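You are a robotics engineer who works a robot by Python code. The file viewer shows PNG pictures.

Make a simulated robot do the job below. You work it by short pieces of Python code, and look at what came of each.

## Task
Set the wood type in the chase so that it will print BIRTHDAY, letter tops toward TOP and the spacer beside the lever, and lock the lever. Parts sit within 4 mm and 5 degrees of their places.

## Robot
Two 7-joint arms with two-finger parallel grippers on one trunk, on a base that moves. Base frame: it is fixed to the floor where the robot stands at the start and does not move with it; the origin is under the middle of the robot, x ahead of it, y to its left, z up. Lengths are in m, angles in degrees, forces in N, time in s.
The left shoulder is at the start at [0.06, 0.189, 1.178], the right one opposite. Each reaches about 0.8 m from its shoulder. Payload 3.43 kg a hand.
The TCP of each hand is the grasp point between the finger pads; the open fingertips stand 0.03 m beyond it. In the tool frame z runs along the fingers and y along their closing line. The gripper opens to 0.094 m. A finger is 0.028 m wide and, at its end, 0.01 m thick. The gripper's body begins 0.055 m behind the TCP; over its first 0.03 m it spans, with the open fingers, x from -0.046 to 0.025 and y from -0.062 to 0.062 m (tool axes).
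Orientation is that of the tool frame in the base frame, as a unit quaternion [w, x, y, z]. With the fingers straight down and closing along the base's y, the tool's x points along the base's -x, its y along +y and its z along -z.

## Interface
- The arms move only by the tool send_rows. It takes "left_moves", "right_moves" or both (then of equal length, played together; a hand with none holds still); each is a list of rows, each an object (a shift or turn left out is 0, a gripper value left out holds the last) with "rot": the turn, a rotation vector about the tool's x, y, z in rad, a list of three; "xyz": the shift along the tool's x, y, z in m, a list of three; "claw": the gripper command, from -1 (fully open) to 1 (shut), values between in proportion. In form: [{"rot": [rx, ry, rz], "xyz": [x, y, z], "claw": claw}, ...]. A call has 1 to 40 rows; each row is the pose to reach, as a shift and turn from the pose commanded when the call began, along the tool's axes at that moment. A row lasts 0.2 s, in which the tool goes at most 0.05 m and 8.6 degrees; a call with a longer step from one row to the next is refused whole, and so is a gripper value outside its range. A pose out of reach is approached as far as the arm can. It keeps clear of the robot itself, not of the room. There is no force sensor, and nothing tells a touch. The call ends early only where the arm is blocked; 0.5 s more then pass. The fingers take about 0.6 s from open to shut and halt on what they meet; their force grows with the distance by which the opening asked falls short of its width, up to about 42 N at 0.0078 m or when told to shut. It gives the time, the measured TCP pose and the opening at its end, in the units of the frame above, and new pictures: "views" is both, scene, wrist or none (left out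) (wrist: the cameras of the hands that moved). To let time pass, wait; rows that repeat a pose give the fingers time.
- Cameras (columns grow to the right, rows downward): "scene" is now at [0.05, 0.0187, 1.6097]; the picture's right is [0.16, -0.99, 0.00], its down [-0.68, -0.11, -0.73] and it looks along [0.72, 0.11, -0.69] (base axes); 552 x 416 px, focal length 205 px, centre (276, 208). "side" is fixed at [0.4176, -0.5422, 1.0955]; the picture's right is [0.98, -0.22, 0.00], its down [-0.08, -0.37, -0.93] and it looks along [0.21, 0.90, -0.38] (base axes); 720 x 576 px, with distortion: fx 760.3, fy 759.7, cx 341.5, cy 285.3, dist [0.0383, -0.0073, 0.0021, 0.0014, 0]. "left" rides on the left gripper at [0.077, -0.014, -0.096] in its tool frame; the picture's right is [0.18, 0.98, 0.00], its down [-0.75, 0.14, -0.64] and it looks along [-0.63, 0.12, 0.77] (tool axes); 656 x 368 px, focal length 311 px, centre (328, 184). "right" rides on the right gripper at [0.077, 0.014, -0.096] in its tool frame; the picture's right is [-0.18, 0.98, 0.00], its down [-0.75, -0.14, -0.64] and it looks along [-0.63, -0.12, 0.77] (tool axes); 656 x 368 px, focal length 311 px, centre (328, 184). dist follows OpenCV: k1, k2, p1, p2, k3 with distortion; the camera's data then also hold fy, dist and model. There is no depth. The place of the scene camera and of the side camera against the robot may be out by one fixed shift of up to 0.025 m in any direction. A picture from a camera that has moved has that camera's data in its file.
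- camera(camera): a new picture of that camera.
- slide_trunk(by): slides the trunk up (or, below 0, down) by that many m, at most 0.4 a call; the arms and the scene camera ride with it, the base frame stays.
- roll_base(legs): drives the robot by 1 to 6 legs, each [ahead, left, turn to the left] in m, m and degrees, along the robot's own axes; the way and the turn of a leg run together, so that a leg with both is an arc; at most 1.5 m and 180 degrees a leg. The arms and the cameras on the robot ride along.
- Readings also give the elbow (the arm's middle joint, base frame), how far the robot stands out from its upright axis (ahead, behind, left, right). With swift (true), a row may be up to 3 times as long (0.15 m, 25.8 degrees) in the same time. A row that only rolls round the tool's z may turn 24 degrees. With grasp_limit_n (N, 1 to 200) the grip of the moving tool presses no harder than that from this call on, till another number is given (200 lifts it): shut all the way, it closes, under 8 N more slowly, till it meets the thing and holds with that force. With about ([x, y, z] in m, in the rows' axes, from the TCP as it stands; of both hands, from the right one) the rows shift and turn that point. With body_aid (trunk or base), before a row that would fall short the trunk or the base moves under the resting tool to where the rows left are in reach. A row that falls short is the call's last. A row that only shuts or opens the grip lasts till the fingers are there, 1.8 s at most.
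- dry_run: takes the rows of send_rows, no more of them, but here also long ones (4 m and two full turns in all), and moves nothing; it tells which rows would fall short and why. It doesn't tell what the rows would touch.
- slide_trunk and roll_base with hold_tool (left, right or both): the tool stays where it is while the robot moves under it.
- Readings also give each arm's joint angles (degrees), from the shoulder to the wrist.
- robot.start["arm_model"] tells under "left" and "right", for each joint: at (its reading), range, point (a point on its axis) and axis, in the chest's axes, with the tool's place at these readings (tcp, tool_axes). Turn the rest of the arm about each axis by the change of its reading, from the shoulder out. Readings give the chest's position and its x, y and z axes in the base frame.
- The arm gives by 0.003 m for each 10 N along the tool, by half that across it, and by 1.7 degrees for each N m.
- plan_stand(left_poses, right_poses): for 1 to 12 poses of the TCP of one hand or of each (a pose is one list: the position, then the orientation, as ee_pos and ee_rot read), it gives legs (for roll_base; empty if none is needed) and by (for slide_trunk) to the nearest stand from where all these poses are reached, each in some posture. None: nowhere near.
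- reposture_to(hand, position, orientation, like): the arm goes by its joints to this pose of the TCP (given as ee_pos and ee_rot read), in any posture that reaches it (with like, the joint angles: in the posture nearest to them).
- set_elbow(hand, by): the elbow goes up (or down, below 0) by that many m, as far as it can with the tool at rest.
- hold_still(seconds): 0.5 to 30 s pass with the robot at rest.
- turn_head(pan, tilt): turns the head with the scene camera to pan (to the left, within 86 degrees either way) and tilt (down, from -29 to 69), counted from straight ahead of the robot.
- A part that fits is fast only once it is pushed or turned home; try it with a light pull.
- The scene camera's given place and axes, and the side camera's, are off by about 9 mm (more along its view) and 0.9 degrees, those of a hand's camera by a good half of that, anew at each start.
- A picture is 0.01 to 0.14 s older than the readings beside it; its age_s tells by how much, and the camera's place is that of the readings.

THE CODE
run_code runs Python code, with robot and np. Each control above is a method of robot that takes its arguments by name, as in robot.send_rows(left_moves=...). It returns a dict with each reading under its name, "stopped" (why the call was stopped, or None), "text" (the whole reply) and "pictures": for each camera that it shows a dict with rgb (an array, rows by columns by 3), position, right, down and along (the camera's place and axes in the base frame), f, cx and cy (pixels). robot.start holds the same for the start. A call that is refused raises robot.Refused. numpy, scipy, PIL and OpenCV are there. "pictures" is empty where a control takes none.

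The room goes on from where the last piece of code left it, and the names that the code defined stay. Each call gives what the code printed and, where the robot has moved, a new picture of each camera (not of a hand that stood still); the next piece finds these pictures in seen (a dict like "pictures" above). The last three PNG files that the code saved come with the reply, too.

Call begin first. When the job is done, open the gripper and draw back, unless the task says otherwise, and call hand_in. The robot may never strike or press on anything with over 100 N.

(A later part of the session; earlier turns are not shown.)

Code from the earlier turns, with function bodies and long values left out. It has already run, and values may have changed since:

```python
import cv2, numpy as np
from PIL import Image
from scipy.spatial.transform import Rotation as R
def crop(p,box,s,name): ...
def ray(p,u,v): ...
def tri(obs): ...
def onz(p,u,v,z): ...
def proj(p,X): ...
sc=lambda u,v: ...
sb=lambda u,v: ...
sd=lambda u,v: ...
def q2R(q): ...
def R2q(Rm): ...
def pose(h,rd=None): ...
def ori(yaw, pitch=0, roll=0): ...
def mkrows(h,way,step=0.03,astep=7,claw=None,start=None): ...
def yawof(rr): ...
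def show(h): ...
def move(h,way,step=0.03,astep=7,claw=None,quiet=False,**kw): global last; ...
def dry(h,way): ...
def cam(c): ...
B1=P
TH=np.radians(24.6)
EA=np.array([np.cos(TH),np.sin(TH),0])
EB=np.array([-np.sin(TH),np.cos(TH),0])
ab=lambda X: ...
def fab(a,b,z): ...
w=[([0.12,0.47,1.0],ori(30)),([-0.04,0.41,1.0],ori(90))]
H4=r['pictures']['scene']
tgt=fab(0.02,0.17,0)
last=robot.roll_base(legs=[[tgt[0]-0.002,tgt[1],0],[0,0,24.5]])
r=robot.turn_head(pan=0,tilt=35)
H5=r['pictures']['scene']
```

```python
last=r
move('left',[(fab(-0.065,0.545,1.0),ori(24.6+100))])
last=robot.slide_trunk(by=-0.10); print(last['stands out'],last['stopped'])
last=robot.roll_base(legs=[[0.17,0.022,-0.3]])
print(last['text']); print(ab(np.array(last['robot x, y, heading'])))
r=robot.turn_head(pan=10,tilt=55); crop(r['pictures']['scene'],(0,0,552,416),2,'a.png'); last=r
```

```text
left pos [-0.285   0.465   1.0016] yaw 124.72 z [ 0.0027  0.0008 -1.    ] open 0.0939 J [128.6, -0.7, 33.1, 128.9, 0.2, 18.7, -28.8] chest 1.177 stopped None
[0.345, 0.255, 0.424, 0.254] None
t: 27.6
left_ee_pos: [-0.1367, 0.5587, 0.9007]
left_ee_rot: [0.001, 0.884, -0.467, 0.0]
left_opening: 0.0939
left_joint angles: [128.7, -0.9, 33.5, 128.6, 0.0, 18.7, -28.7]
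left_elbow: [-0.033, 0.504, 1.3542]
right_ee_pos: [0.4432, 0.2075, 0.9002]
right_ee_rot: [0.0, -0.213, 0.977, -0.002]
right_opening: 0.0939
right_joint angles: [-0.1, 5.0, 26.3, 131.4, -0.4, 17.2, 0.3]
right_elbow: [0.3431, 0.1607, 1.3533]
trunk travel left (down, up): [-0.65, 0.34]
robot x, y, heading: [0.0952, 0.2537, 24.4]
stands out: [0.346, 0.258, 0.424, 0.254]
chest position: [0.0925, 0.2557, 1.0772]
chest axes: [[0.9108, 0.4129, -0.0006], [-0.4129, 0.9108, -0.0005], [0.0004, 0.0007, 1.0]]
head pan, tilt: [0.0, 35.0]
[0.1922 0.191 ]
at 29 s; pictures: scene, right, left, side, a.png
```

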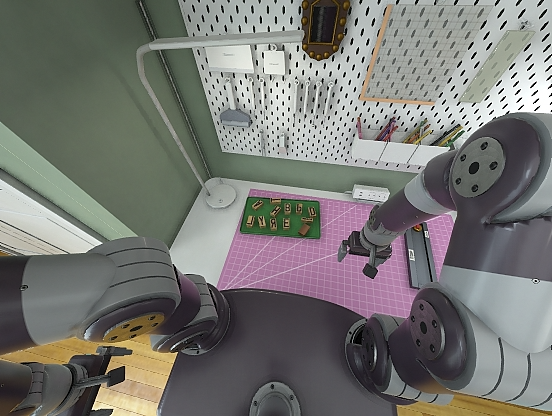

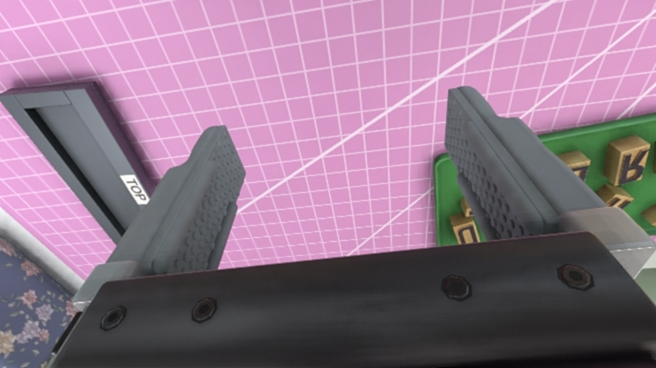

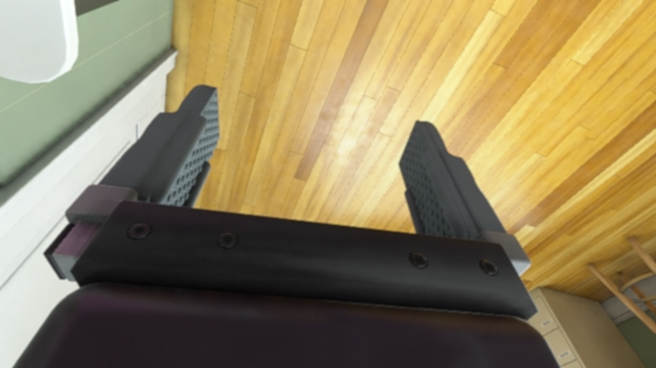

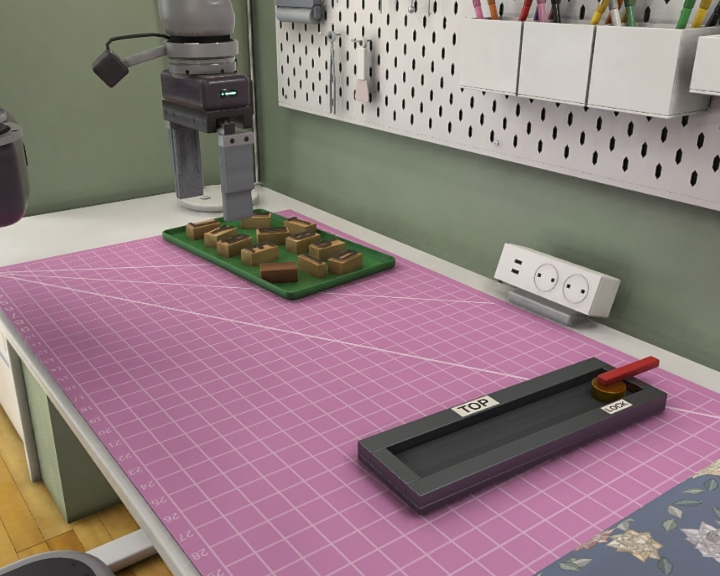

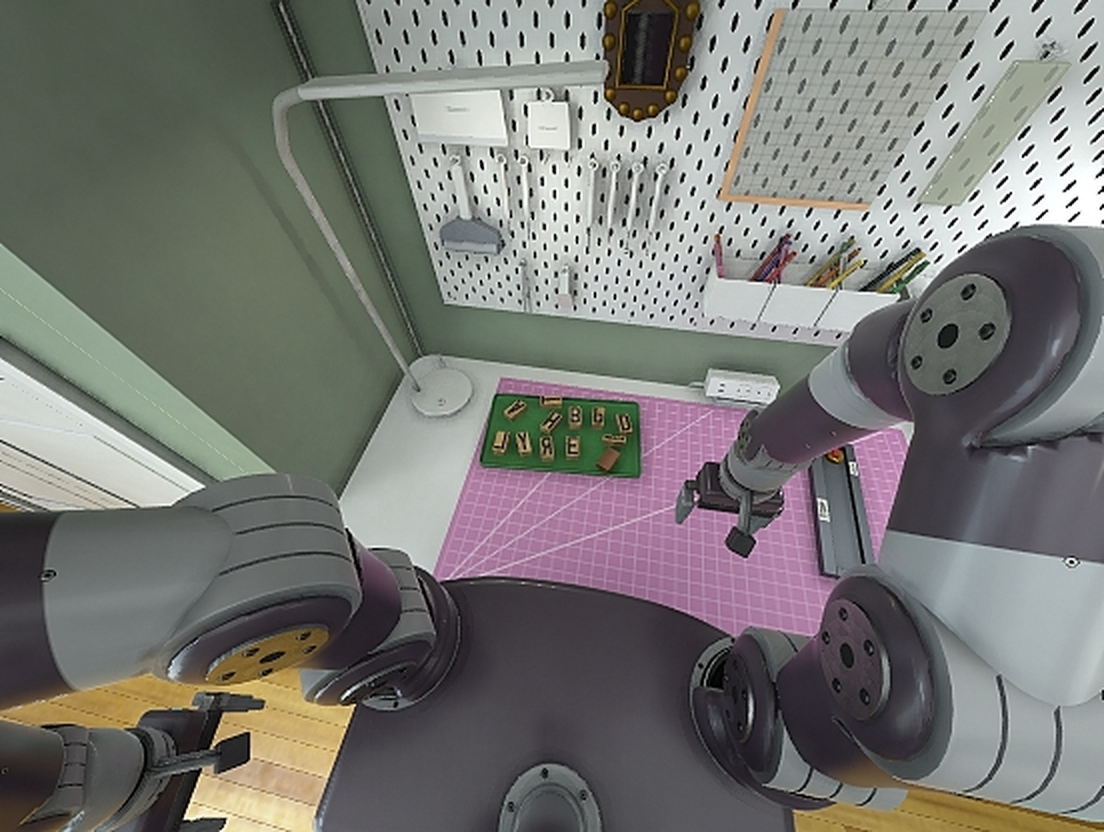

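```python
last=robot.roll_base(legs=[[0.14,0.0,0]])
print(last['stopped'],last['robot x, y, heading'],ab(np.array(last['robot x, y, heading'])))
for a,b,z,yaw in [(0.79,0.38,0.74,24),(0.79,0.38,0.82,24),(0.82,0.28,0.80,24),(0.8,-0.31,0.75,18),(0.5,-0.28,0.74,18),(0.5,-0.28,0.84,18)]:
    print(a,b,z,dry('right',[(fab(a,b,z),ori(yaw))]))
```

```text
None [0.2214, 0.3115, 24.3] [0.331  0.1911]
0.79 0.38 0.74 every row is in reach
0.79 0.38 0.82 every row is in reach
0.82 0.28 0.8 every row is in reach
0.8 -0.31 0.75 every row is in reach
0.5 -0.28 0.74 every row is in reach
0.5 -0.28 0.84 every row is in reach
at 31 s; pictures: scene, right, left, side
```

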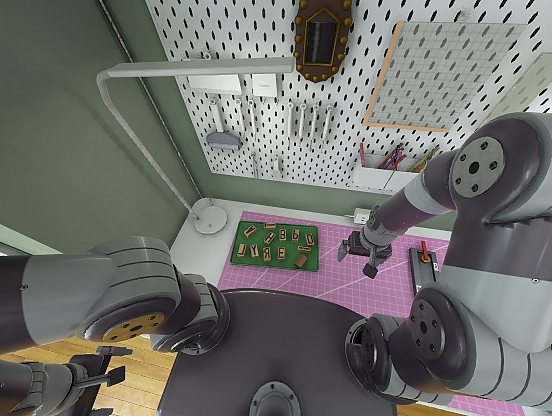

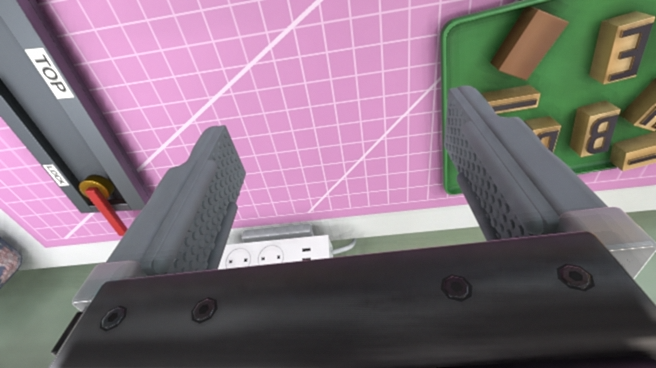

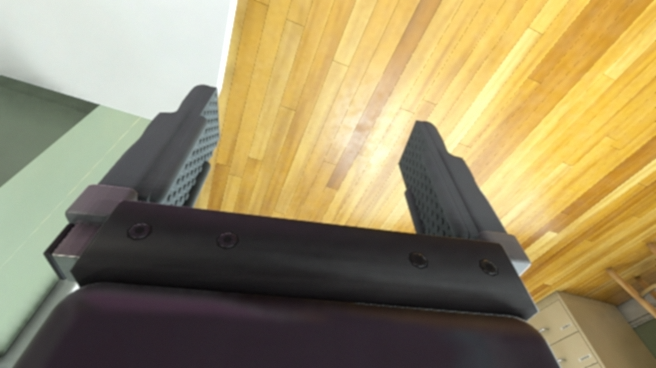

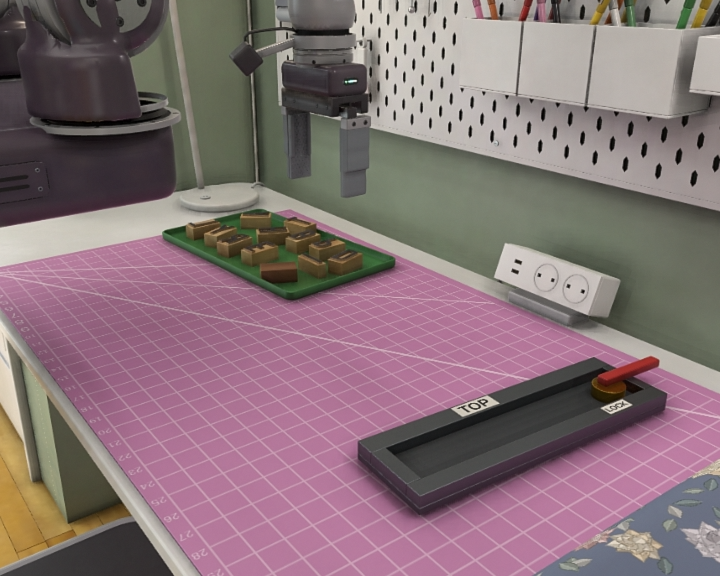

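```python
V=[]
def snap(tag=''):
    global last
    rd=robot.camera(camera='right'); P=rd['pictures']['right']
    if 'right_ee_pos' in rd: p,rr=pose('right',rd)
    else: p,rr=pose('right')
    P=dict(P);P['tcp']=p;P['rot']=rr;P['tag']=tag;P['open']=last['right_opening']
    V.append(P);return P
print(robot.camera(camera='right').keys())
for a,b,z,yaw,pit in [(0.64,-0.04,0.82,24,0),(0.64,-0.04,0.77,24,0),(0.62,-0.04,0.80,24,20),(0.64,-0.04,0.80,90,0),(0.64,-0.04,0.80,160,0),(0.64,-0.04,0.80,60,0),(0.64,-0.04,0.80,-45,0),(0.64,-0.04,0.80,-110,0),(0.64,-0.04,0.86,-40,10)]:
    move('right',[(fab(a,b,z),ori(yaw,pit))],astep=8);snap('cal')
def sheet(ps,name,n=3,s=0.7):
    ims=[cv2.resize(p['rgb'],None,fx=s,fy=s,interpolation=cv2.INTER_AREA) for p in ps]
    while len(ims)%n: ims.append(np.zeros_like(ims[0]))
    Image.fromarray(np.vstack([np.hstack(ims[i:i+n]) for i in range(0,len(ims),n)])).save(name)
sheet(V,'a.png')
```

```text
dict_keys(['stopped', 'text', 'taken', 'pictures'])
right pos [0.5969 0.2306 0.8189] yaw 24.01 z [-0.0015 -0.0024 -1.    ] open 0.0939 J [9.6, 19.5, 34.6, 122.8, -0.8, 3.1, -8.4] chest 1.0782 stopped None
right pos [0.5991 0.2302 0.7708] yaw 24.01 z [ 0.0004 -0.002  -1.    ] open 0.0939 J [9.8, 28.5, 38.6, 116.5, 1.1, -3.6, -10.6] chest 1.0786 stopped None
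right pos [0.58   0.2202 0.8   ] yaw 23.96 z [-0.314  -0.1329 -0.9401] open 0.0939 J [8.7, 31.9, 29.6, 112.7, -5.8, 25.6, -2.8] chest 1.0784 stopped None
right pos [0.5985 0.2313 0.7993] yaw 90.24 z [ 0.0014  0.0042 -1.    ] open 0.0939 J [9.6, 23.3, 36.2, 120.4, -33.3, -0.2, -42.2] chest 1.0784 stopped None
right pos [0.5993 0.2301 0.8021] yaw 159.83 z [ 0.0009 -0.0063 -1.    ] open 0.0939 J [9.5, 23.9, 35.0, 121.1, -68.3, 0.3, -76.6] chest 1.0784 stopped None
right pos [0.5977 0.2297 0.7989] yaw 59.84 z [-0.0037  0.0025 -1.    ] open 0.0939 J [10.0, 25.0, 34.2, 121.6, -18.7, -0.6, -26.8] chest 1.0784 stopped None
right pos [0.5981 0.2295 0.8016] yaw -44.92 z [ 0.0011 -0.0026 -1.    ] open 0.0939 J [9.6, 25.2, 32.1, 123.1, 29.2, -0.3, 30.4] chest 1.0756 stopped None
right pos [0.6009 0.2311 0.7977] yaw -110.36 z [-0.0011  0.0016 -1.    ] open 0.0939 J [9.8, 23.8, 35.1, 121.0, 61.6, 0.1, 63.1] chest 1.0756 stopped None
right pos [0.5972 0.231  0.8606] yaw -39.53 z [-0.133   0.107  -0.9853] open 0.0939 J [15.7, 20.1, 21.2, 127.2, 22.5, 19.4, 26.4] chest 1.0756 stopped None
at 49 s; pictures: scene, right, side, a.png
```

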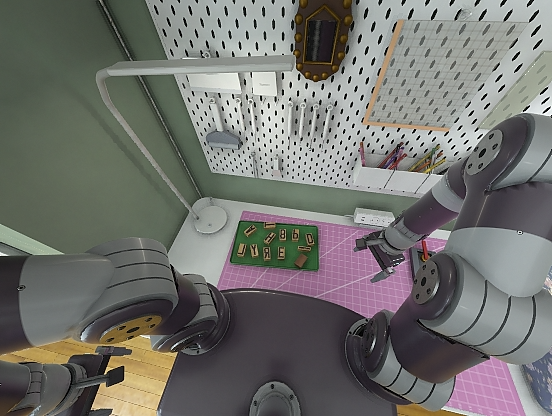

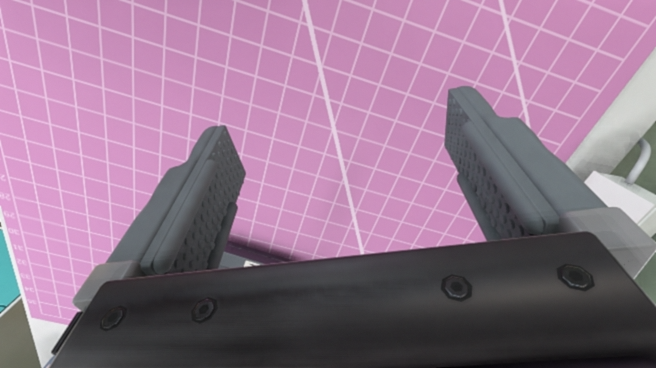

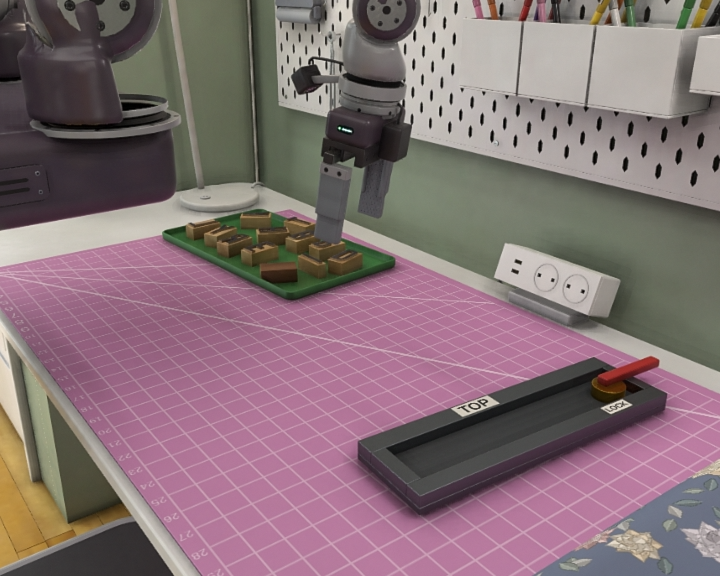

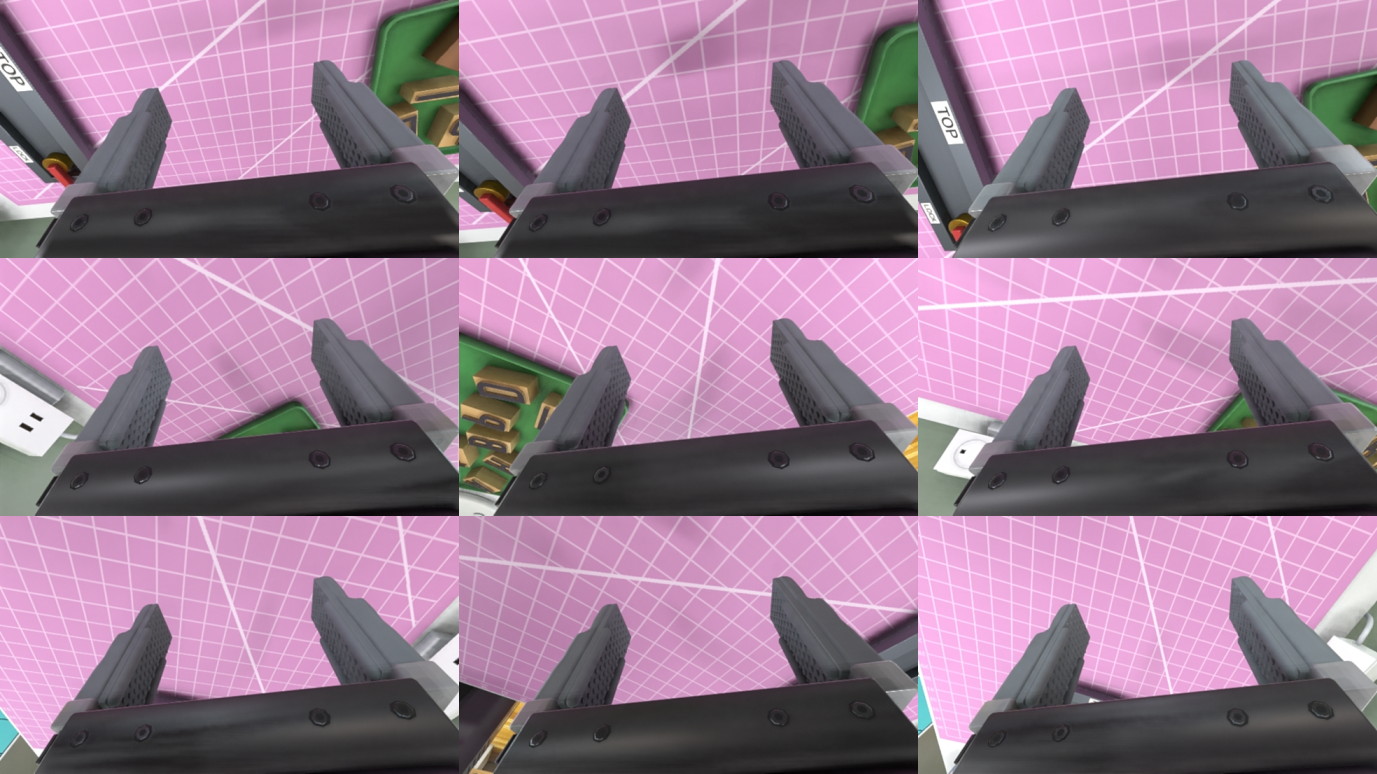

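```python
from scipy import ndimage as ndi
from scipy.optimize import least_squares
def ortho(P,a0,a1,b0,b1,z,res=0.0005,ea=EA,eb=EB,org=np.zeros(3),interp=cv2.INTER_CUBIC):
    # picture: up=+a, left=+b
    aa=np.arange(a1,a0,-res);bb=np.arange(b1,b0,-res)
    A,B=np.meshgrid(aa,bb,indexing='ij')
    X=org+A[...,None]*ea+B[...,None]*eb; X[...,2]=z
    uv=proj(P,X.reshape(-1,3)).reshape(A.shape+(2,)).astype(np.float32)
    return cv2.remap(P['rgb'],uv[...,0],uv[...,1],interp)
def ridges(P,sig=1.2):
    im=P['rgb'].astype(float);g=im[...,1]
    pink=(im[...,0]>im[...,1]+8)&(im[...,2]>im[...,1]+4)&(im[...,0]>150)
    pink=ndi.binary_closing(pink,iterations=3);pink=ndi.binary_erosion(pink,iterations=6)
    gx=ndi.gaussian_filter(g,sig,order=(0,1));gy=ndi.gaussian_filter(g,sig,order=(1,0))
    xx=ndi.gaussian_filter(g,sig,order=(0,2));yy=ndi.gaussian_filter(g,sig,order=(2,0));xy=ndi.gaussian_filter(g,sig,order=(1,1))
    tr=(xx+yy)/2;df=np.sqrt(((xx-yy)/2)**2+xy**2);l1=tr-df;l2=tr+df
    an=0.5*np.arctan2(2*xy,xx-yy)+np.pi/2;nx,ny=np.cos(an),np.sin(an)
    t=-(gx*nx+gy*ny)/np.minimum(l1,-1e-6)
    m=pink&(l1<-2.0)&(np.abs(l2)<0.25*np.abs(l1))&(np.abs(t*nx)<=0.5)&(np.abs(t*ny)<=0.5)
    v,u=np.nonzero(m)
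    return np.stack([u+(t*nx)[m],v+(t*ny)[m],-ny[m],nx[m]],1)
for P in V: P['rid']=ridges(P)
print([len(P['rid']) for P in V])
def backp(P,uv,z):
    d=P['along']+np.outer((uv[:,0]-P['cx'])/P['f'],P['right'])+np.outer((uv[:,1]-P['cy'])/P['f'],P['down'])
    t=(z-P['position'][2])/d[:,2];return P['position']+d*t[:,None],t
ims=[ortho(P,0.5,0.78,-0.2,0.12,0.70,0.0008) for P in V]
Image.fromarray(np.vstack([np.hstack(ims[i:i+3]) for i in (0,3,6)])).save('a.png')
for P in V:
    Rc=np.stack([P['right'],P['down'],P['along']],1)
    print(P['rot'].inv().apply(P['position']-P['tcp']),(P['rot'].inv()*R.from_matrix(Rc)).as_rotvec(degrees=True))
```

```text
[5136, 5028, 4782, 6314, 6376, 6812, 7019, 7205, 7448]
[ 0.0777  0.0128 -0.0966] [-29.0082 -34.9978  96.0492]
[ 0.0755  0.0115 -0.0967] [-29.0109 -34.8454  95.9866]
[ 0.0757  0.0121 -0.0964] [-29.0504 -34.9949  95.9699]
[ 0.0785  0.0129 -0.0966] [-28.8221 -34.9778  95.9604]
[ 0.0776  0.0154 -0.0949] [-28.9781 -35.1017  96.1936]
[ 0.0771  0.0123 -0.0971] [-28.7901 -34.9287  96.0855]
[ 0.0754  0.0147 -0.095 ] [-28.9305 -34.9679  96.0022]
[ 0.0752  0.0142 -0.0964] [-29.0106 -34.7553  95.931 ]
[ 0.0728  0.0132 -0.0972] [-28.9954 -34.8657  96.1586]
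at 49 s; pictures: a.png
```

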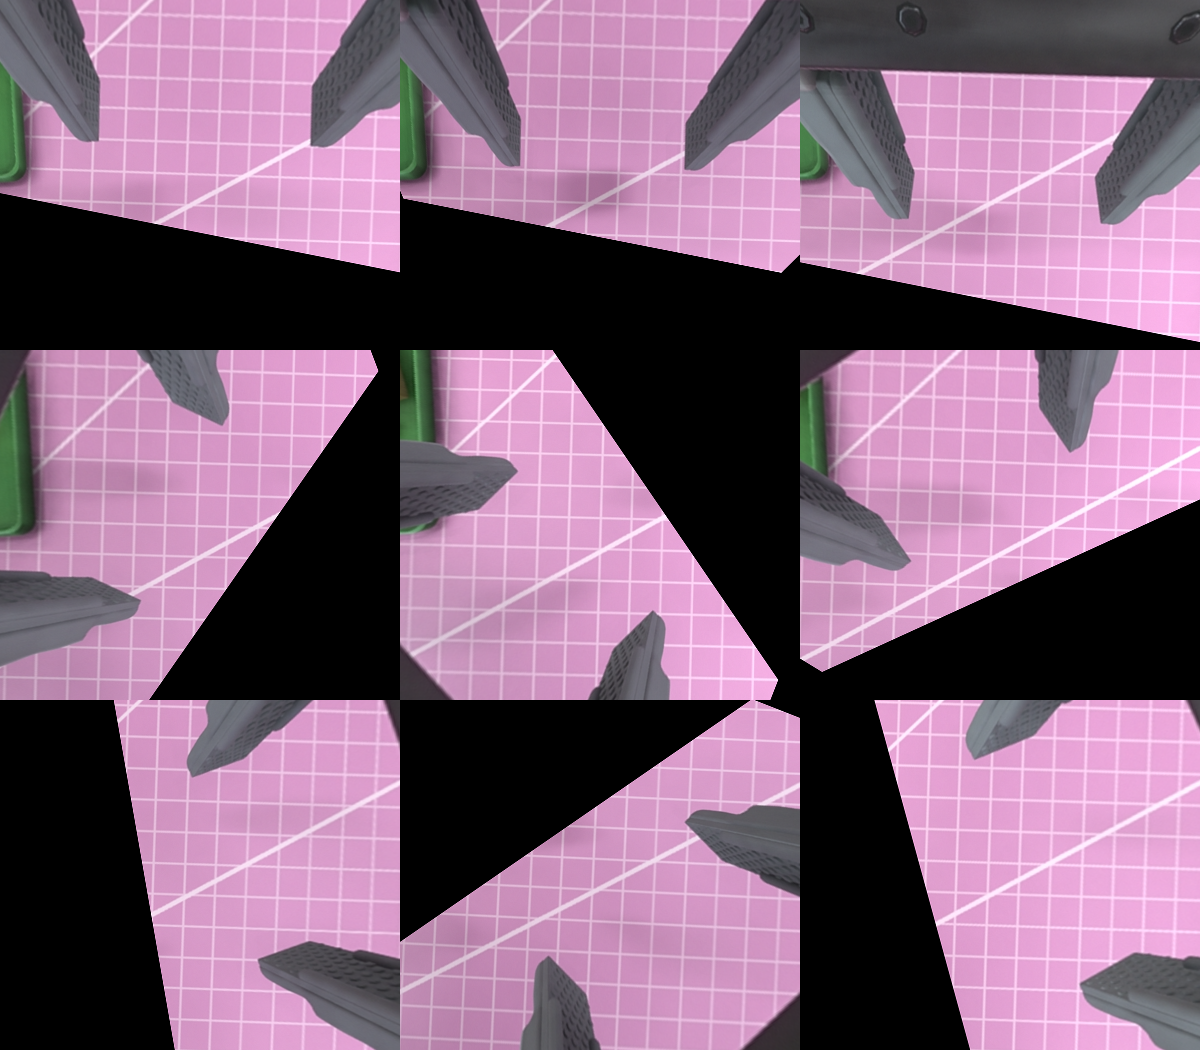

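```python
def camR(P): return np.stack([P['right'],P['down'],P['along']],1)
def withpose(P,pos,Rc):
    Q=dict(P);Q['position']=pos;Q['right'],Q['down'],Q['along']=Rc[:,0],Rc[:,1],Rc[:,2];return Q
def corr(P,x):
    Rc=camR(P);u,_,vt=np.linalg.svd(Rc);Rc=u@vt
    return withpose(P,P['position']+Rc@x[:3],Rc@R.from_rotvec(x[3:6]).as_matrix())
def gridres(P,g,sel=None):
    # g: angle, oa, ob, pitch a, pitch b, z
    rid=P['rid'] if sel is None else P['rid'][sel]
    X,t=backp(P,rid[:,:2],g[5]);X2,_=backp(P,rid[:,:2]+0.5*rid[:,2:],g[5])
    ea=np.array([np.cos(g[0]),np.sin(g[0]),0]);eb=np.array([-ea[1],ea[0],0])
    c=np.array([0.6,0.23,0])
    A=(X-c)@ea;B=(X-c)@eb;d=X2-X;d/=np.linalg.norm(d,axis=1)[:,None]
    da=np.abs(d@ea);db=np.abs(d@eb)
    ra=((A-g[1])/g[3]+0.5)%1-0.5;rb=((B-g[2])/g[4]+0.5)%1-0.5
    res=np.where(db>da,ra*g[3],rb*g[4])
    ok=(np.maximum(da,db)>0.985)&(t>0)&(t<0.36)
    return res,ok,A,B,db>da,t
for P in V:
    g=np.array([np.radians(23.4),0,0,.025,.025,0.70])
    res,ok,A,B,isa,t=gridres(P,g)
    out=[]
    for C,m in ((A,ok&isa&(np.abs(B)<0.08)),(B,ok&~isa&(np.abs(A)<0.08))):
        ps=np.arange(0.022,0.029,0.00005);s=np.array([np.exp(2j*np.pi*C[m]/p).mean() for p in ps]);i=np.abs(s).argmax()
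        out+= [ps[i],np.angle(s[i])/2/np.pi*ps[i],np.abs(s[i])]
    print(np.array(out),P['position'][2])
```

```text
[ 0.0254 -0.0003  0.9837  0.0249  0.0119  0.986 ] 0.9157
[0.0253 0.0014 0.9879 0.0249 0.0111 0.9892] 0.8675
[0.0252 0.0021 0.9884 0.025  0.0107 0.9862] 0.9165
[ 0.0249 -0.0016  0.9926  0.0249  0.0039  0.9959] 0.8955
[0.0253 0.0046 0.9918 0.025  0.0008 0.9914] 0.8973
[ 0.0252 -0.0012  0.9823  0.0252  0.0079  0.9856] 0.896
[ 0.0251  0.008   0.9902  0.025  -0.0117  0.9836] 0.8964
[0.025  0.0116 0.9423 0.0251 0.0071 0.9679] 0.8942
[0.0252 0.0089 0.9929 0.0251 0.0105 0.9883] 0.9688
at 49 s; pictures: none, as the robot has not moved
```

```python
rng=np.random.default_rng(0)
def fitall(Vs,x0,thr):
    sels=[]
    for P in Vs:
        res,ok,A,B,isa,t=gridres(corr(P,x0[:6]),x0[6:]);i=np.nonzero(ok&(np.abs(res)<thr))[0];sels.append(rng.choice(i,min(len(i),1200),replace=False))
    f=lambda x:np.concatenate([gridres(corr(P,x[:6]),x[6:],s)[0] for P,s in zip(Vs,sels)])*1000
    s=least_squares(f,x0,loss='soft_l1',f_scale=1.0,x_scale=0.001);return s.x,np.sqrt(np.mean(s.fun**2))
x=np.array([-0.005,0,0,0,0,0,np.radians(23.4),0.0045,0.0065,0.0251,0.025,0.70])
best=None
for sx in (-0.005,0.005):
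    x[0]=sx;y,e=fitall(V,x,0.012);y,e=fitall(V,y,0.004);print(y,e)
    if best is None or e<best[1]: best=(y,e)
XC=best[0][:6];G=best[0][6:]
print(XC[:3]*1000,np.degrees(XC[3:]),np.degrees(G[0]),G[1:]*1000)
def pnp(P,g,thr=0.003,prior=True):
    y=np.zeros(6)
    for th in (thr*1.5,0.0012):
        res,ok,A,B,isa,t=gridres(corr(P,y),g);i=np.nonzero(ok&(np.abs(res)<th))[0]
        def f(y):
            o=gridres(corr(P,y),g,i);return np.concatenate([o[0]/o[5]*P['f']*0.1,y[:3]/0.0015*0.1,y[3:]/0.003*0.1])
        s=least_squares(f,y,loss='soft_l1',f_scale=0.05,x_scale=0.001);y=s.x
    return corr(P,y),np.sqrt(np.mean(s.fun**2))*10,len(i)
for P in V:
    Q=corr(P,XC);Q2,e,n=pnp(Q,G)
    print((Q2['position']-Q['position'])*1000,R.from_matrix(camR(Q2)@camR(Q).T).as_rotvec(degrees=True),round(e,2),n,P['rot'].inv().apply(Q2['position']-P['tcp'])*1000)
```

```text
[-0.0035  0.0026  0.0067  0.0081  0.0019 -0.0115  0.4069  0.0051  0.0068  0.0253  0.0252  0.6938] 0.8446677218536373
[ 0.0601  0.1702  0.1819  0.345   0.36   -0.8752  1.0561  0.0373  0.0123 -0.0017 -0.0031  0.8659] 0.321107867347563
[ 60.0589 170.2146 181.912 ] [ 19.7664  20.6271 -50.144 ] 60.511105764937355 [ 37.2597  12.3443  -1.673   -3.1132 865.9497]
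[-0.1141 -1.1034  2.0942] [ 1.1938 -1.6656 -1.1641] 9.03 446 [-175.9441   25.165   -68.876 ]
[0. 0. 0.] [ 0.  0. -0.] 0.0 0 [-178.6017   25.3939  -66.4917]
[0. 0. 0.] [-0.  0.  0.] 0.0 0 [-178.4366   25.8292  -66.6699]
[  25.8052   25.5259 -181.9062] [ 29.037  -22.8395  25.5265] 6.19 2299 [-200.1938    0.8236  115.9606]
[-14.4807   7.5954  16.6884] [  7.9368 -21.929    1.6465] 6.87 2007 [-192.7408   25.9017  -81.9186]
[0. 0. 0.] [-0. -0.  0.] 0.0 0 [-177.0054   25.4692  -66.3719]
[ 0.5543 -1.6925 31.5981] [-13.3818  14.0309   1.1086] 5.81 1096 [-180.4033   27.3863  -96.4491]
[0. 0. 0.] [-0. -0. -0.] 0.0 0 [-178.8538   28.4439  -66.0285]
[-0.4389  0.6877  0.235 ] [-0.8651 -0.1666 -0.7927] 5.16 1043 [-180.4882   26.6437  -67.0999]
at 49 s; pictures: none, as the robot has not moved
```

```python
x=np.array([-0.0035,0.0026,0.0067,0.0081,0.0019,-0.0115,0.4069,0.0051,0.0068,0.0253,0.0252,0.6938])
y,e=fitall(V,x,0.004);print(y,e)
XC=y[:6];G=y[6:]
print(XC[:3]*1000,np.degrees(XC[3:]),np.degrees(G[0]),G[1:]*1000)
for P in V:
    Q=corr(P,XC);Q2,e,n=pnp(Q,G)
    print((Q2['position']-Q['position'])*1000,R.from_matrix(camR(Q2)@camR(Q).T).as_rotvec(degrees=True),round(e,2),n,P['rot'].inv().apply(Q2['position']-P['tcp'])*1000)
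    P['Q']=Q2
try:
    import matplotlib; matplotlib.use('Agg'); import matplotlib.pyplot as plt
    fig,ax=plt.subplots(2,1,figsize=(12,8))
    for P in V:
        res,ok,A,B,isa,t=gridres(P['Q'],G);m=ok&isa;ax[0].plot(A[m],res[m]*1000,'.',ms=1);m=ok&~isa;ax[1].plot(B[m],res[m]*1000,'.',ms=1)
    for a in ax:a.set_ylim(-2,2)
    fig.savefig('a.png')
except Exception as ex: print(ex)
```

```text
[-0.0035  0.0025  0.0069  0.0078  0.0022 -0.012   0.4074  0.0051  0.0068  0.0252  0.0252  0.6938] 0.8406377233402701
[-3.4991  2.5023  6.8705] [ 0.4488  0.1276 -0.6871] 23.341723275996134 [  5.0534   6.7586  25.2342  25.1725 693.8313]
[ 1.7948 -0.7562  0.1014] [0.1067 0.2034 0.1101] 0.24 4413 [ 70.7576   6.7532 -93.0875]
[-1.3633 -0.4771 -0.3389] [ 0.0502 -0.0095 -0.0073] 0.28 4435 [ 71.3569   7.0588 -92.6879]
[0.376  0.2399 1.0033] [0.0293 0.0166 0.0808] 0.28 4294 [ 70.0714   7.6106 -93.8337]
[-0.038   0.1521  0.7613] [ 0.032   0.0849 -0.3635] 0.32 5707 [ 72.805    8.323  -93.6591]
[ 0.3506 -1.0355 -0.3392] [ 0.0336  0.029  -0.4015] 0.28 5765 [ 72.7636  11.5871 -90.8905]
[-0.1346 -0.7107 -0.8099] [ 0.2054 -0.0614  0.117 ] 0.3 5661 [ 72.1922   7.4483 -92.5942]
[-0.1913 -0.4861 -0.1465] [-0.0408 -0.1053  0.0671] 0.29 6070 [ 69.6062   9.6202 -91.2119]
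[-1.0299  0.4336  0.3011] [-0.0467 -0.0516  0.6425] 0.31 6493 [ 69.6648   8.5076 -93.0653]
[-2.2462  0.3531 -0.4614] [-0.0255 -0.2511 -0.0355] 0.23 6476 [ 69.125    7.481  -92.7608]
No module named 'matplotlib'
at 49 s; pictures: none, as the robot has not moved
```

```python
Rs=R.concatenate([P['rot'].inv()*R.from_matrix(camR(P['Q'])) for P in V]); RCT=Rs.mean()
PCT=np.mean([P['rot'].inv().apply(P['Q']['position']-P['tcp']) for P in V],0)
print(PCT,RCT.as_matrix().T)
def toolcam(): return withpose(V[0],PCT,RCT.as_matrix())
def draw(P,box,s,pts=(),lines=(),name='a.png'):
    x0,y0,x1,y1=box
    im=cv2.resize(np.ascontiguousarray(P['rgb'][y0:y1,x0:x1]),None,fx=s,fy=s,interpolation=cv2.INTER_CUBIC)
    T=lambda uv:(int(round((uv[0]-x0+0.5)*s-0.5)),int(round((uv[1]-y0+0.5)*s-0.5)))
    for uv in pts: cv2.circle(im,T(uv),3,(255,255,0),1)
    for L in lines:
        for i in range(len(L)-1): cv2.line(im,T(L[i]),T(L[i+1]),(0,255,255),1,cv2.LINE_AA)
    if name: Image.fromarray(im).save(name)
    return im
C=toolcam()
L=[proj(C,np.array([[0.014,s*0.047,-0.02],[0.014,s*0.047,0.03],[-0.014,s*0.047,0.03],[-0.014,s*0.047,-0.02]])) for s in(-1,1)]
print(L)
a=draw(V[2],(150,100,290,280),5,lines=L,name=None);b=draw(V[2],(420,70,560,250),5,lines=L,name=None)
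Image.fromarray(np.hstack([a,b])).save('a.png')
```

```text
[ 0.0709  0.0083 -0.0926] [[-0.1733  0.9849  0.0052]
 [-0.76   -0.1304 -0.6367]
 [-0.6264 -0.1143  0.7711]]
[array([[187.8437, 197.3663],
       [228.0062, 121.1243],
       [249.1763, 171.2049],
       [222.176 , 252.5842]]), array([[500.3748, 155.3538],
       [448.1869,  85.4773],
       [444.001 , 143.6727],
       [485.9133, 223.2642]])]
at 49 s; pictures: a.png
```

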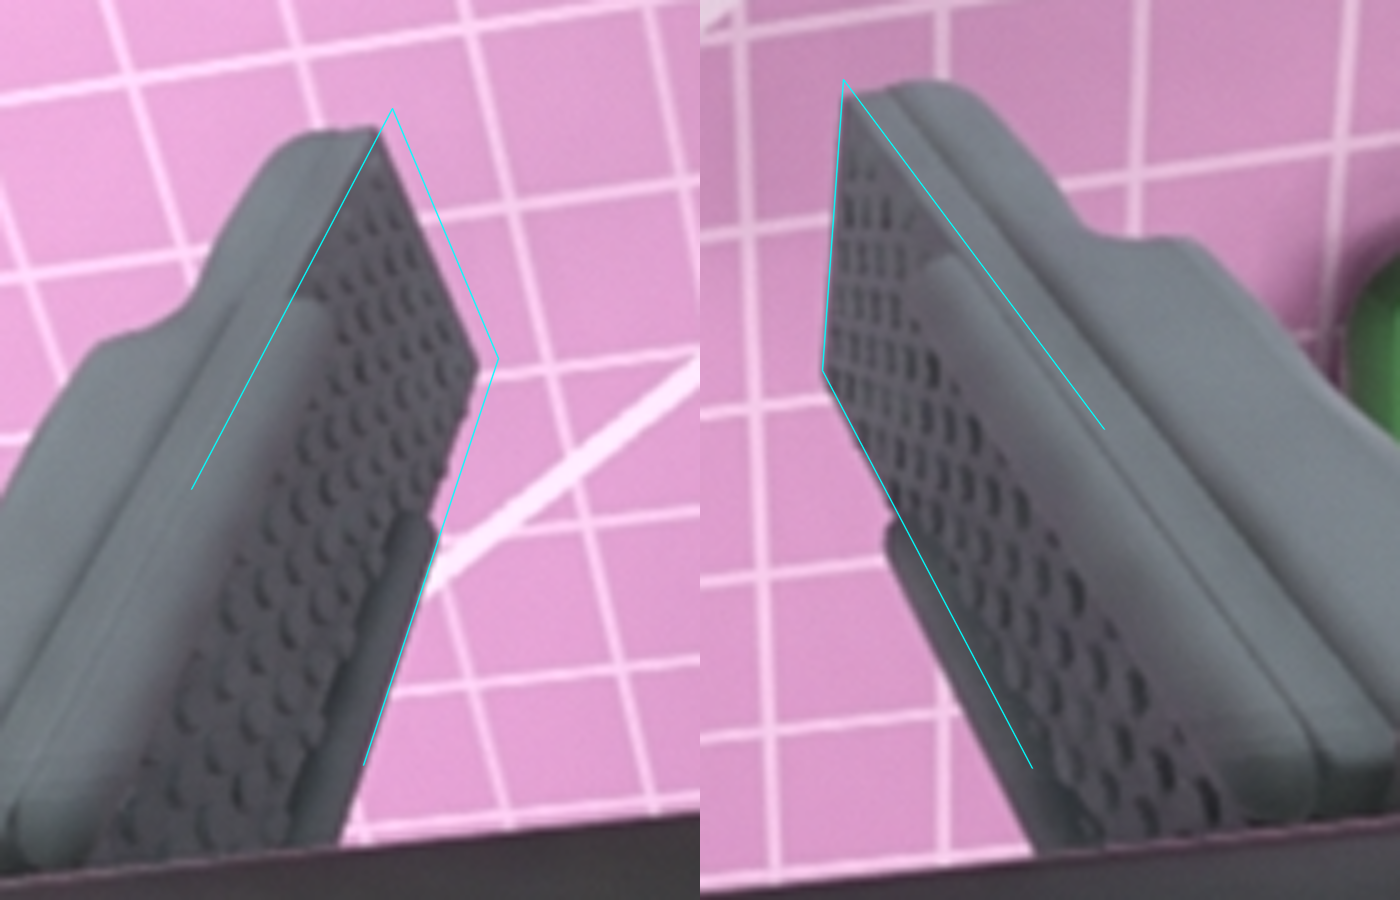

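```python
CMD=list(pose('right'))
def go(way,step=0.03,astep=7,claw=None,quiet=False,hold=0,**kw):
    global last,CMD
    rows=mkrows('right',way,step,astep,claw,start=tuple(CMD))
    rows+= [dict(rows[-1]) for _ in range(hold)]
    assert len(rows)<=40,len(rows)
    last=robot.send_rows(right_moves=rows,**kw)
    CMD=[np.array(way[-1][0],float),way[-1][1]]
    p,rr=pose('right')
    if last['stopped'] or np.linalg.norm(p-CMD[0])>0.006:
        print('!!',last['stopped'],(p-CMD[0])*1000); 
        if last['stopped']: CMD=[p,rr]; raise RuntimeError(last['text'])
    if not quiet: print('read-cmd mm',(p-CMD[0])*1000,'deg',(rr*CMD[1].inv()).as_rotvec(degrees=True),'open',last['right_opening'],'J',last['right_joint angles'],'elbow',ab(np.array(last['right_elbow'])),last['right_elbow'][2])
    return last
def grip(c,**kw):
    global last
    last=robot.send_rows(right_moves=[{'claw':float(c)}],**kw);print('open',last['right_opening'],last['stopped']);return last
def shot(tag='',fit=True):
    P=snap(tag);P['rid']=ridges(P);Q=corr(P,XC)
    if fit:
        Q2,e,n=pnp(Q,G,thr=0.004)
    else: Q2,e,n=Q,0,0
    Rt=R.from_matrix(camR(Q2))*RCT.inv();Q2['T']=(Q2['position']-Rt.apply(PCT),Rt);Q2['cmd']=list(CMD)
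    print('  shot',len(V)-1,tag,'fit %.2f px n=%d'%(e,n),'true-cmd mm',(Q2['T'][0]-CMD[0])*1000,'deg',(Rt*CMD[1].inv()).as_rotvec(degrees=True))
    V[-1]=Q2;return Q2
go([(fab(0.64,-0.04,0.84),ori(24))])
grip(0);F1=shot('half');grip(1);F2=shot('shut');grip(-1)
a=draw(F1,(220,80,440,220),5,name=None);b=draw(F2,(280,80,400,220),5,name=None)
Image.fromarray(np.hstack([a,b])).save('a.png')
TV=[]
for a,b,z,yaw,pit in [(0.70,0.16,0.83,24,10),(0.70,0.25,0.83,24,10),(0.70,0.34,0.83,24,10),(0.75,0.33,0.83,24,10),(0.75,0.24,0.83,24,10),(0.75,0.15,0.83,24,10)]:
    go([(fab(a,b,z),ori(yaw,pit))]);TV.append(shot('tray'))
sheet(TV,'b.png',2,1)
```

```text
read-cmd mm [ 0.0377 -0.2503 -0.4   ] deg [ 0.2955 -0.2885  0.3495] open 0.0939 J [10.2, 18.4, 28.2, 127.6, 1.7, 5.5, -11.8] elbow [ 0.578  -0.0319] 1.3106
open 0.0468 None
  shot 9 half fit 0.23 px n=3761 true-cmd mm [ 0.0202 -1.4056  0.345 ] deg [ 0.1797 -0.2771 -0.0089]
open 0.0 None
  shot 10 shut fit 0.21 px n=4175 true-cmd mm [ 0.3025 -1.7687  0.0357] deg [ 0.1749 -0.302  -0.0123]
open 0.094 None
read-cmd mm [ 1.7397 -2.1743  1.3   ] deg [ 0.3543  0.0401 -0.057 ] open 0.094 J [-24.0, 35.9, 17.8, 104.1, 8.5, 31.4, 16.9] elbow [0.6132 0.0985] 1.2706
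  shot 11 tray fit 0.24 px n=3114 true-cmd mm [ 1.6474 -2.3745  1.2145] deg [ 0.1947  0.0947 -0.1976]
read-cmd mm [ 0.1049 -0.2056  1.8   ] deg [ 0.3543  0.0401 -0.057 ] open 0.094 J [-35.5, 42.1, 14.2, 94.2, 9.9, 37.7, 27.7] elbow [0.6015 0.1532] 1.2524
  shot 12 tray fit 0.25 px n=2117 true-cmd mm [ 0.6067 -1.4906  2.2312] deg [ 0.1184 -0.0386 -0.1865]
read-cmd mm [ 0.7702 -2.3368  0.7   ] deg [ 0.2427  0.0164 -0.0473] open 0.094 J [-44.3, 51.6, 9.1, 80.0, 9.8, 46.6, 37.5] elbow [0.5924 0.1956] 1.2234
  shot 13 tray fit 0.23 px n=1102 true-cmd mm [ 1.1671 -3.4311  1.4888] deg [ 0.0986 -0.1097 -0.0959]
read-cmd mm [ 3.0456 -1.5585  0.8   ] deg [ 0.3288  0.1617 -0.0354] open 0.094 J [-39.4, 57.8, 5.9, 70.9, 8.3, 53.1, 34.3] elbow [0.62   0.1887] 1.2001
  shot 14 tray fit 0.21 px n=879 true-cmd mm [ 2.689  -3.1285  1.5561] deg [ 0.182   0.0847 -0.2146]
read-cmd mm [ 1.1803 -0.7273  0.3   ] deg [ 0.48   -0.0498 -0.1764] open 0.094 J [-30.7, 47.4, 12.2, 84.9, 7.9, 43.9, 25.0] elbow [0.6245 0.1399] 1.2311
  shot 15 tray fit 0.25 px n=1981 true-cmd mm [ 1.547  -3.4129  0.7681] deg [ 0.421   0.0995 -0.1996]
read-cmd mm [ 0.215 -2.096  2.4  ] deg [ 0.4562  0.0618 -0.1784] open 0.094 J [-20.1, 40.8, 16.2, 93.6, 6.3, 38.5, 15.2] elbow [0.6304 0.0895] 1.2539
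  shot 16 tray fit 0.24 px n=2963 true-cmd mm [ 1.2918 -2.2325  1.1125] deg [ 0.4045  0.1832 -0.1997]
at 63 s; pictures: scene, right, side, a.png, b.png
```

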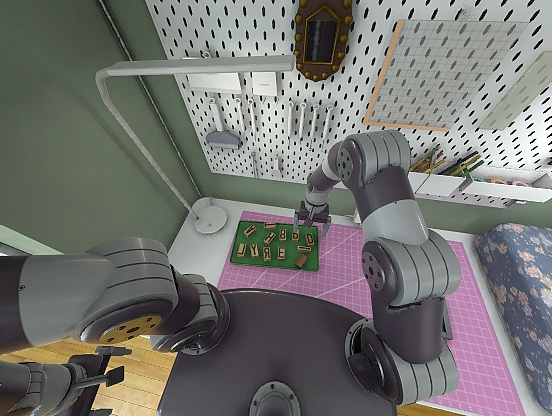

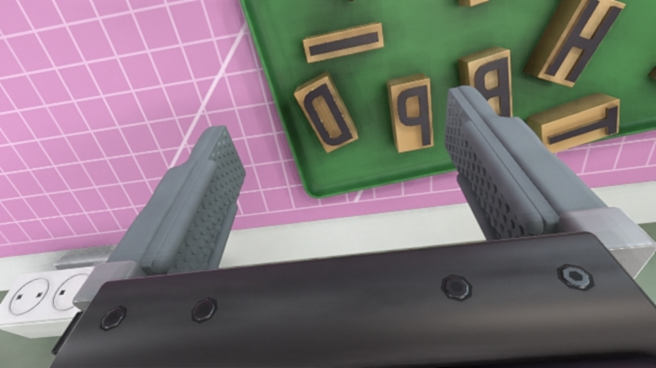

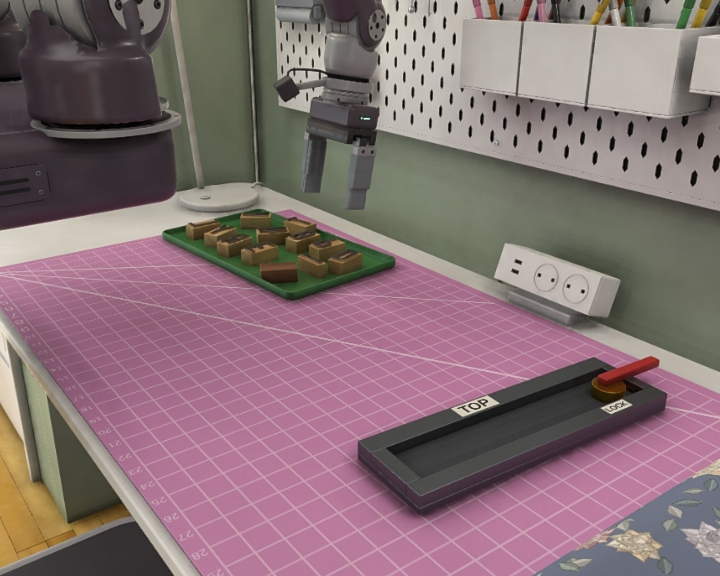

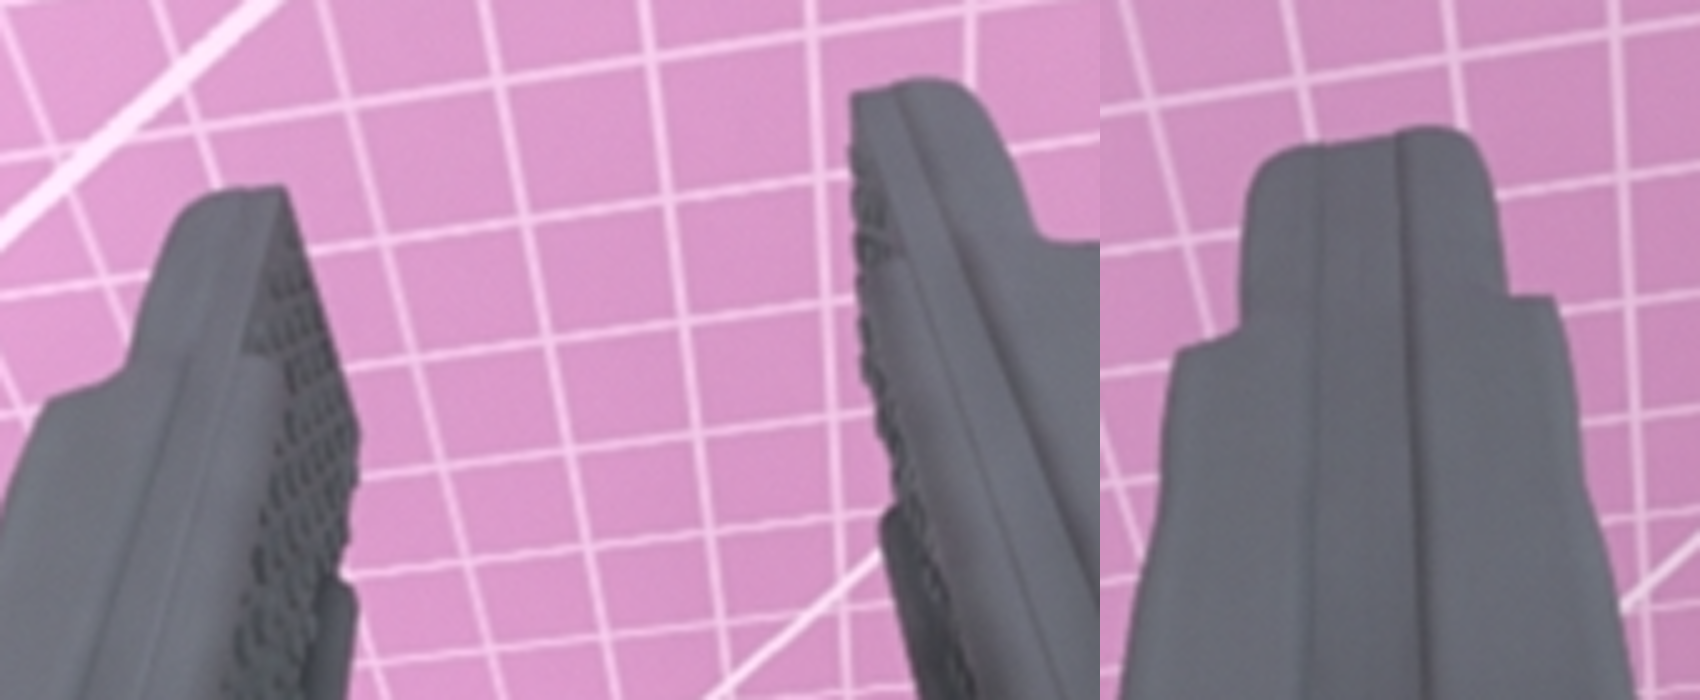

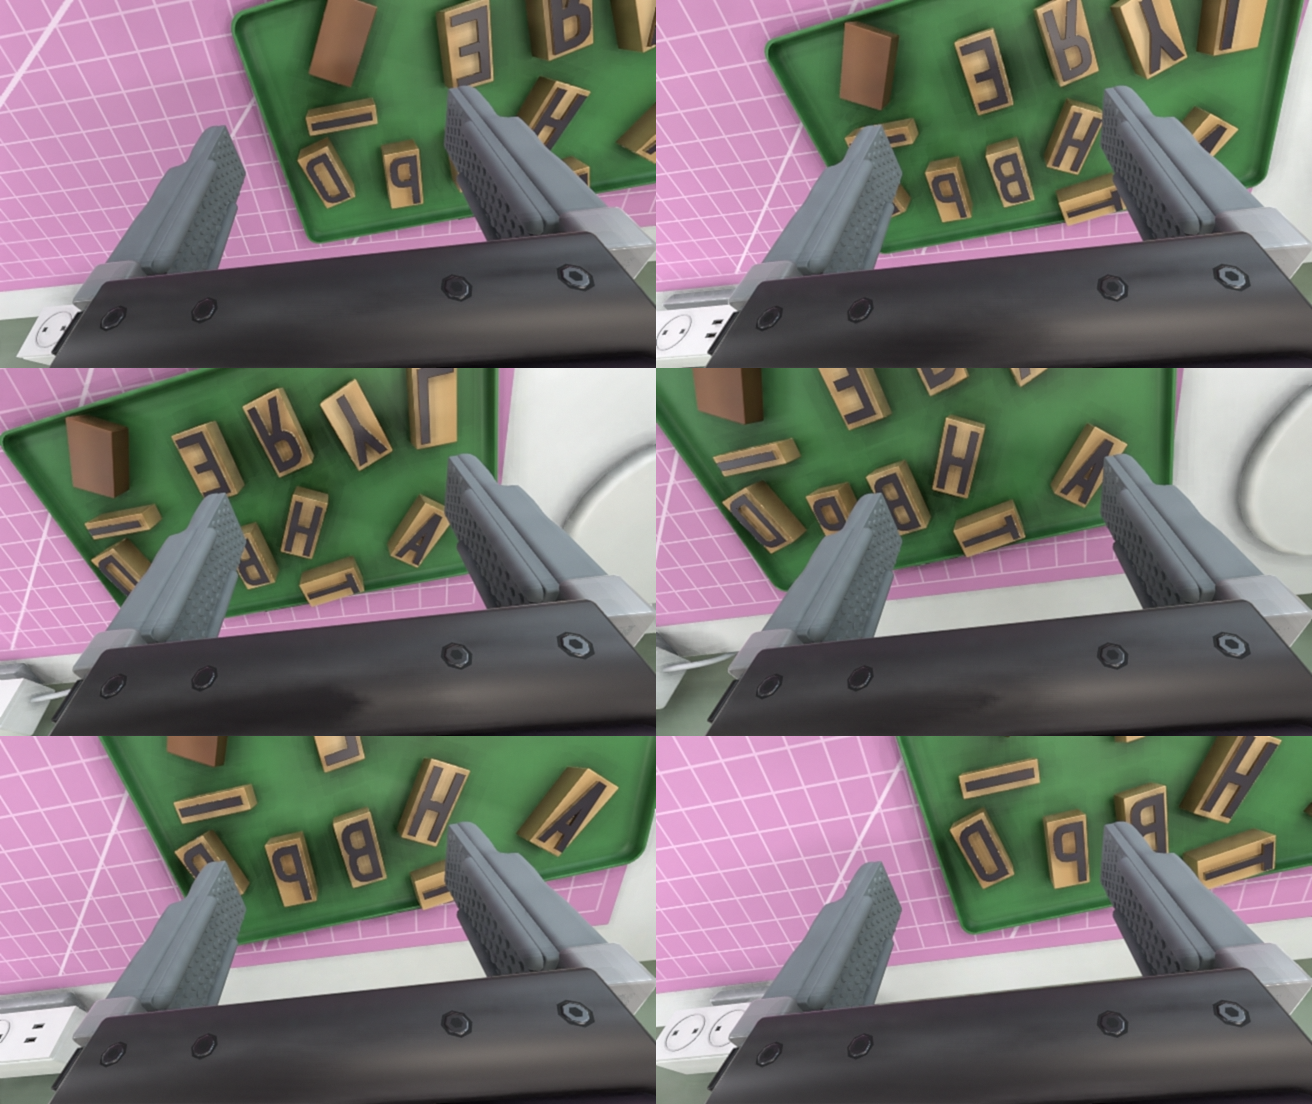

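```python
obs=[(1,-1,.094,225.0,125.2),(-1,-1,.094,245.0,173.2),(1,1,.094,448.2,88.5),(-1,1,.094,443.8,143.7),(1,-1,.0468,276.6,116.8),(1,1,.0468,389.9,98.1),(-1,-1,.0468,291.5,165.9),(1,0,0,331.5,107.3)]
C=toolcam()
def ff(x):
    X=np.array([[x[0]+sx*x[3],x[1]+sy*(o/2+x[4]),0.03+x[2]] for sx,sy,o,u,v in obs]);X=R.from_rotvec([x[6],0,x[5]]).apply(X-[0,0,0.03])+[0,0,0.03]
    return np.r_[(proj(C,X)-np.array([o[3:] for o in obs])).ravel(),x[6]*30]
s=least_squares(ff,[0,0,0,.014,0,0,0],x_scale=.001);print(s.x[:5]*1000,np.degrees(s.x[5:]),s.fun)
CV=[]
go([(fab(0.68,-0.1,0.86),ori(20,10))])
for a,b,z,yaw,pit in [(0.54,-0.27,0.83,18,10),(0.62,-0.28,0.83,18,10),(0.70,-0.29,0.83,18,15),(0.76,-0.30,0.83,18,15),(0.72,-0.28,0.82,-50,0),(0.62,-0.27,0.82,-70,0),(0.53,-0.26,0.82,-70,0)]:
    go([(fab(a,b,z),ori(yaw,pit))],quiet=True);CV.append(shot('chase'))
sheet(CV,'b.png',2,1)
```

```text
[-0.7701 -0.9347 -0.2237 13.412   0.9987] [0.0217 0.5394] [-0.3849  0.0333  0.2738 -0.3715 -0.2296 -0.0294  0.1711  0.0635 -0.2296 -0.0852 -0.1208 -0.0516  0.1269  0.1481  0.4553  0.2659  0.2824]
read-cmd mm [ 0.7914 -2.3473  0.8   ] deg [ 0.2959 -0.1595  0.2096] open 0.094 J [18.4, 25.3, 22.0, 111.0, -4.2, 31.3, -10.5] elbow [ 0.5876 -0.0628] 1.301
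  shot 17 chase fit 0.21 px n=3428 true-cmd mm [-0.4897 -1.7398 -1.1256] deg [ 0.1614 -0.1891  0.1344]
  shot 18 chase fit 0.22 px n=3279 true-cmd mm [ 0.3931 -1.2546 -0.8593] deg [-0.0557 -0.0324  0.113 ]
  shot 19 chase fit 0.22 px n=3291 true-cmd mm [-0.3875 -2.7048 -1.019 ] deg [ 0.3104 -0.2476  0.1273]
!! None [-25.7037  -9.7026  -2.2   ]
  shot 20 chase fit 0.22 px n=3174 true-cmd mm [-26.6883  -8.8911  -3.155 ] deg [ 0.322  -0.1639  0.1368]
!! None [-24.8086  -9.6361  -0.9   ]
  shot 21 chase fit 0.21 px n=2520 true-cmd mm [-23.6613  -8.6908  -1.0628] deg [ 0.3647 -0.2565  0.0833]
!! None [-27.1222  -7.3003  -2.7   ]
  shot 22 chase fit 0.21 px n=3372 true-cmd mm [-24.2894  -8.5715  -2.5436] deg [ 0.343  -0.6327  0.0092]
!! None [-26.5281 -11.0274  -2.3   ]
  shot 23 chase fit 0.20 px n=3261 true-cmd mm [-24.3092  -9.9347  -1.7528] deg [ 0.5527 -0.2472  0.1383]
at 76 s; pictures: scene, right, side, b.png
```

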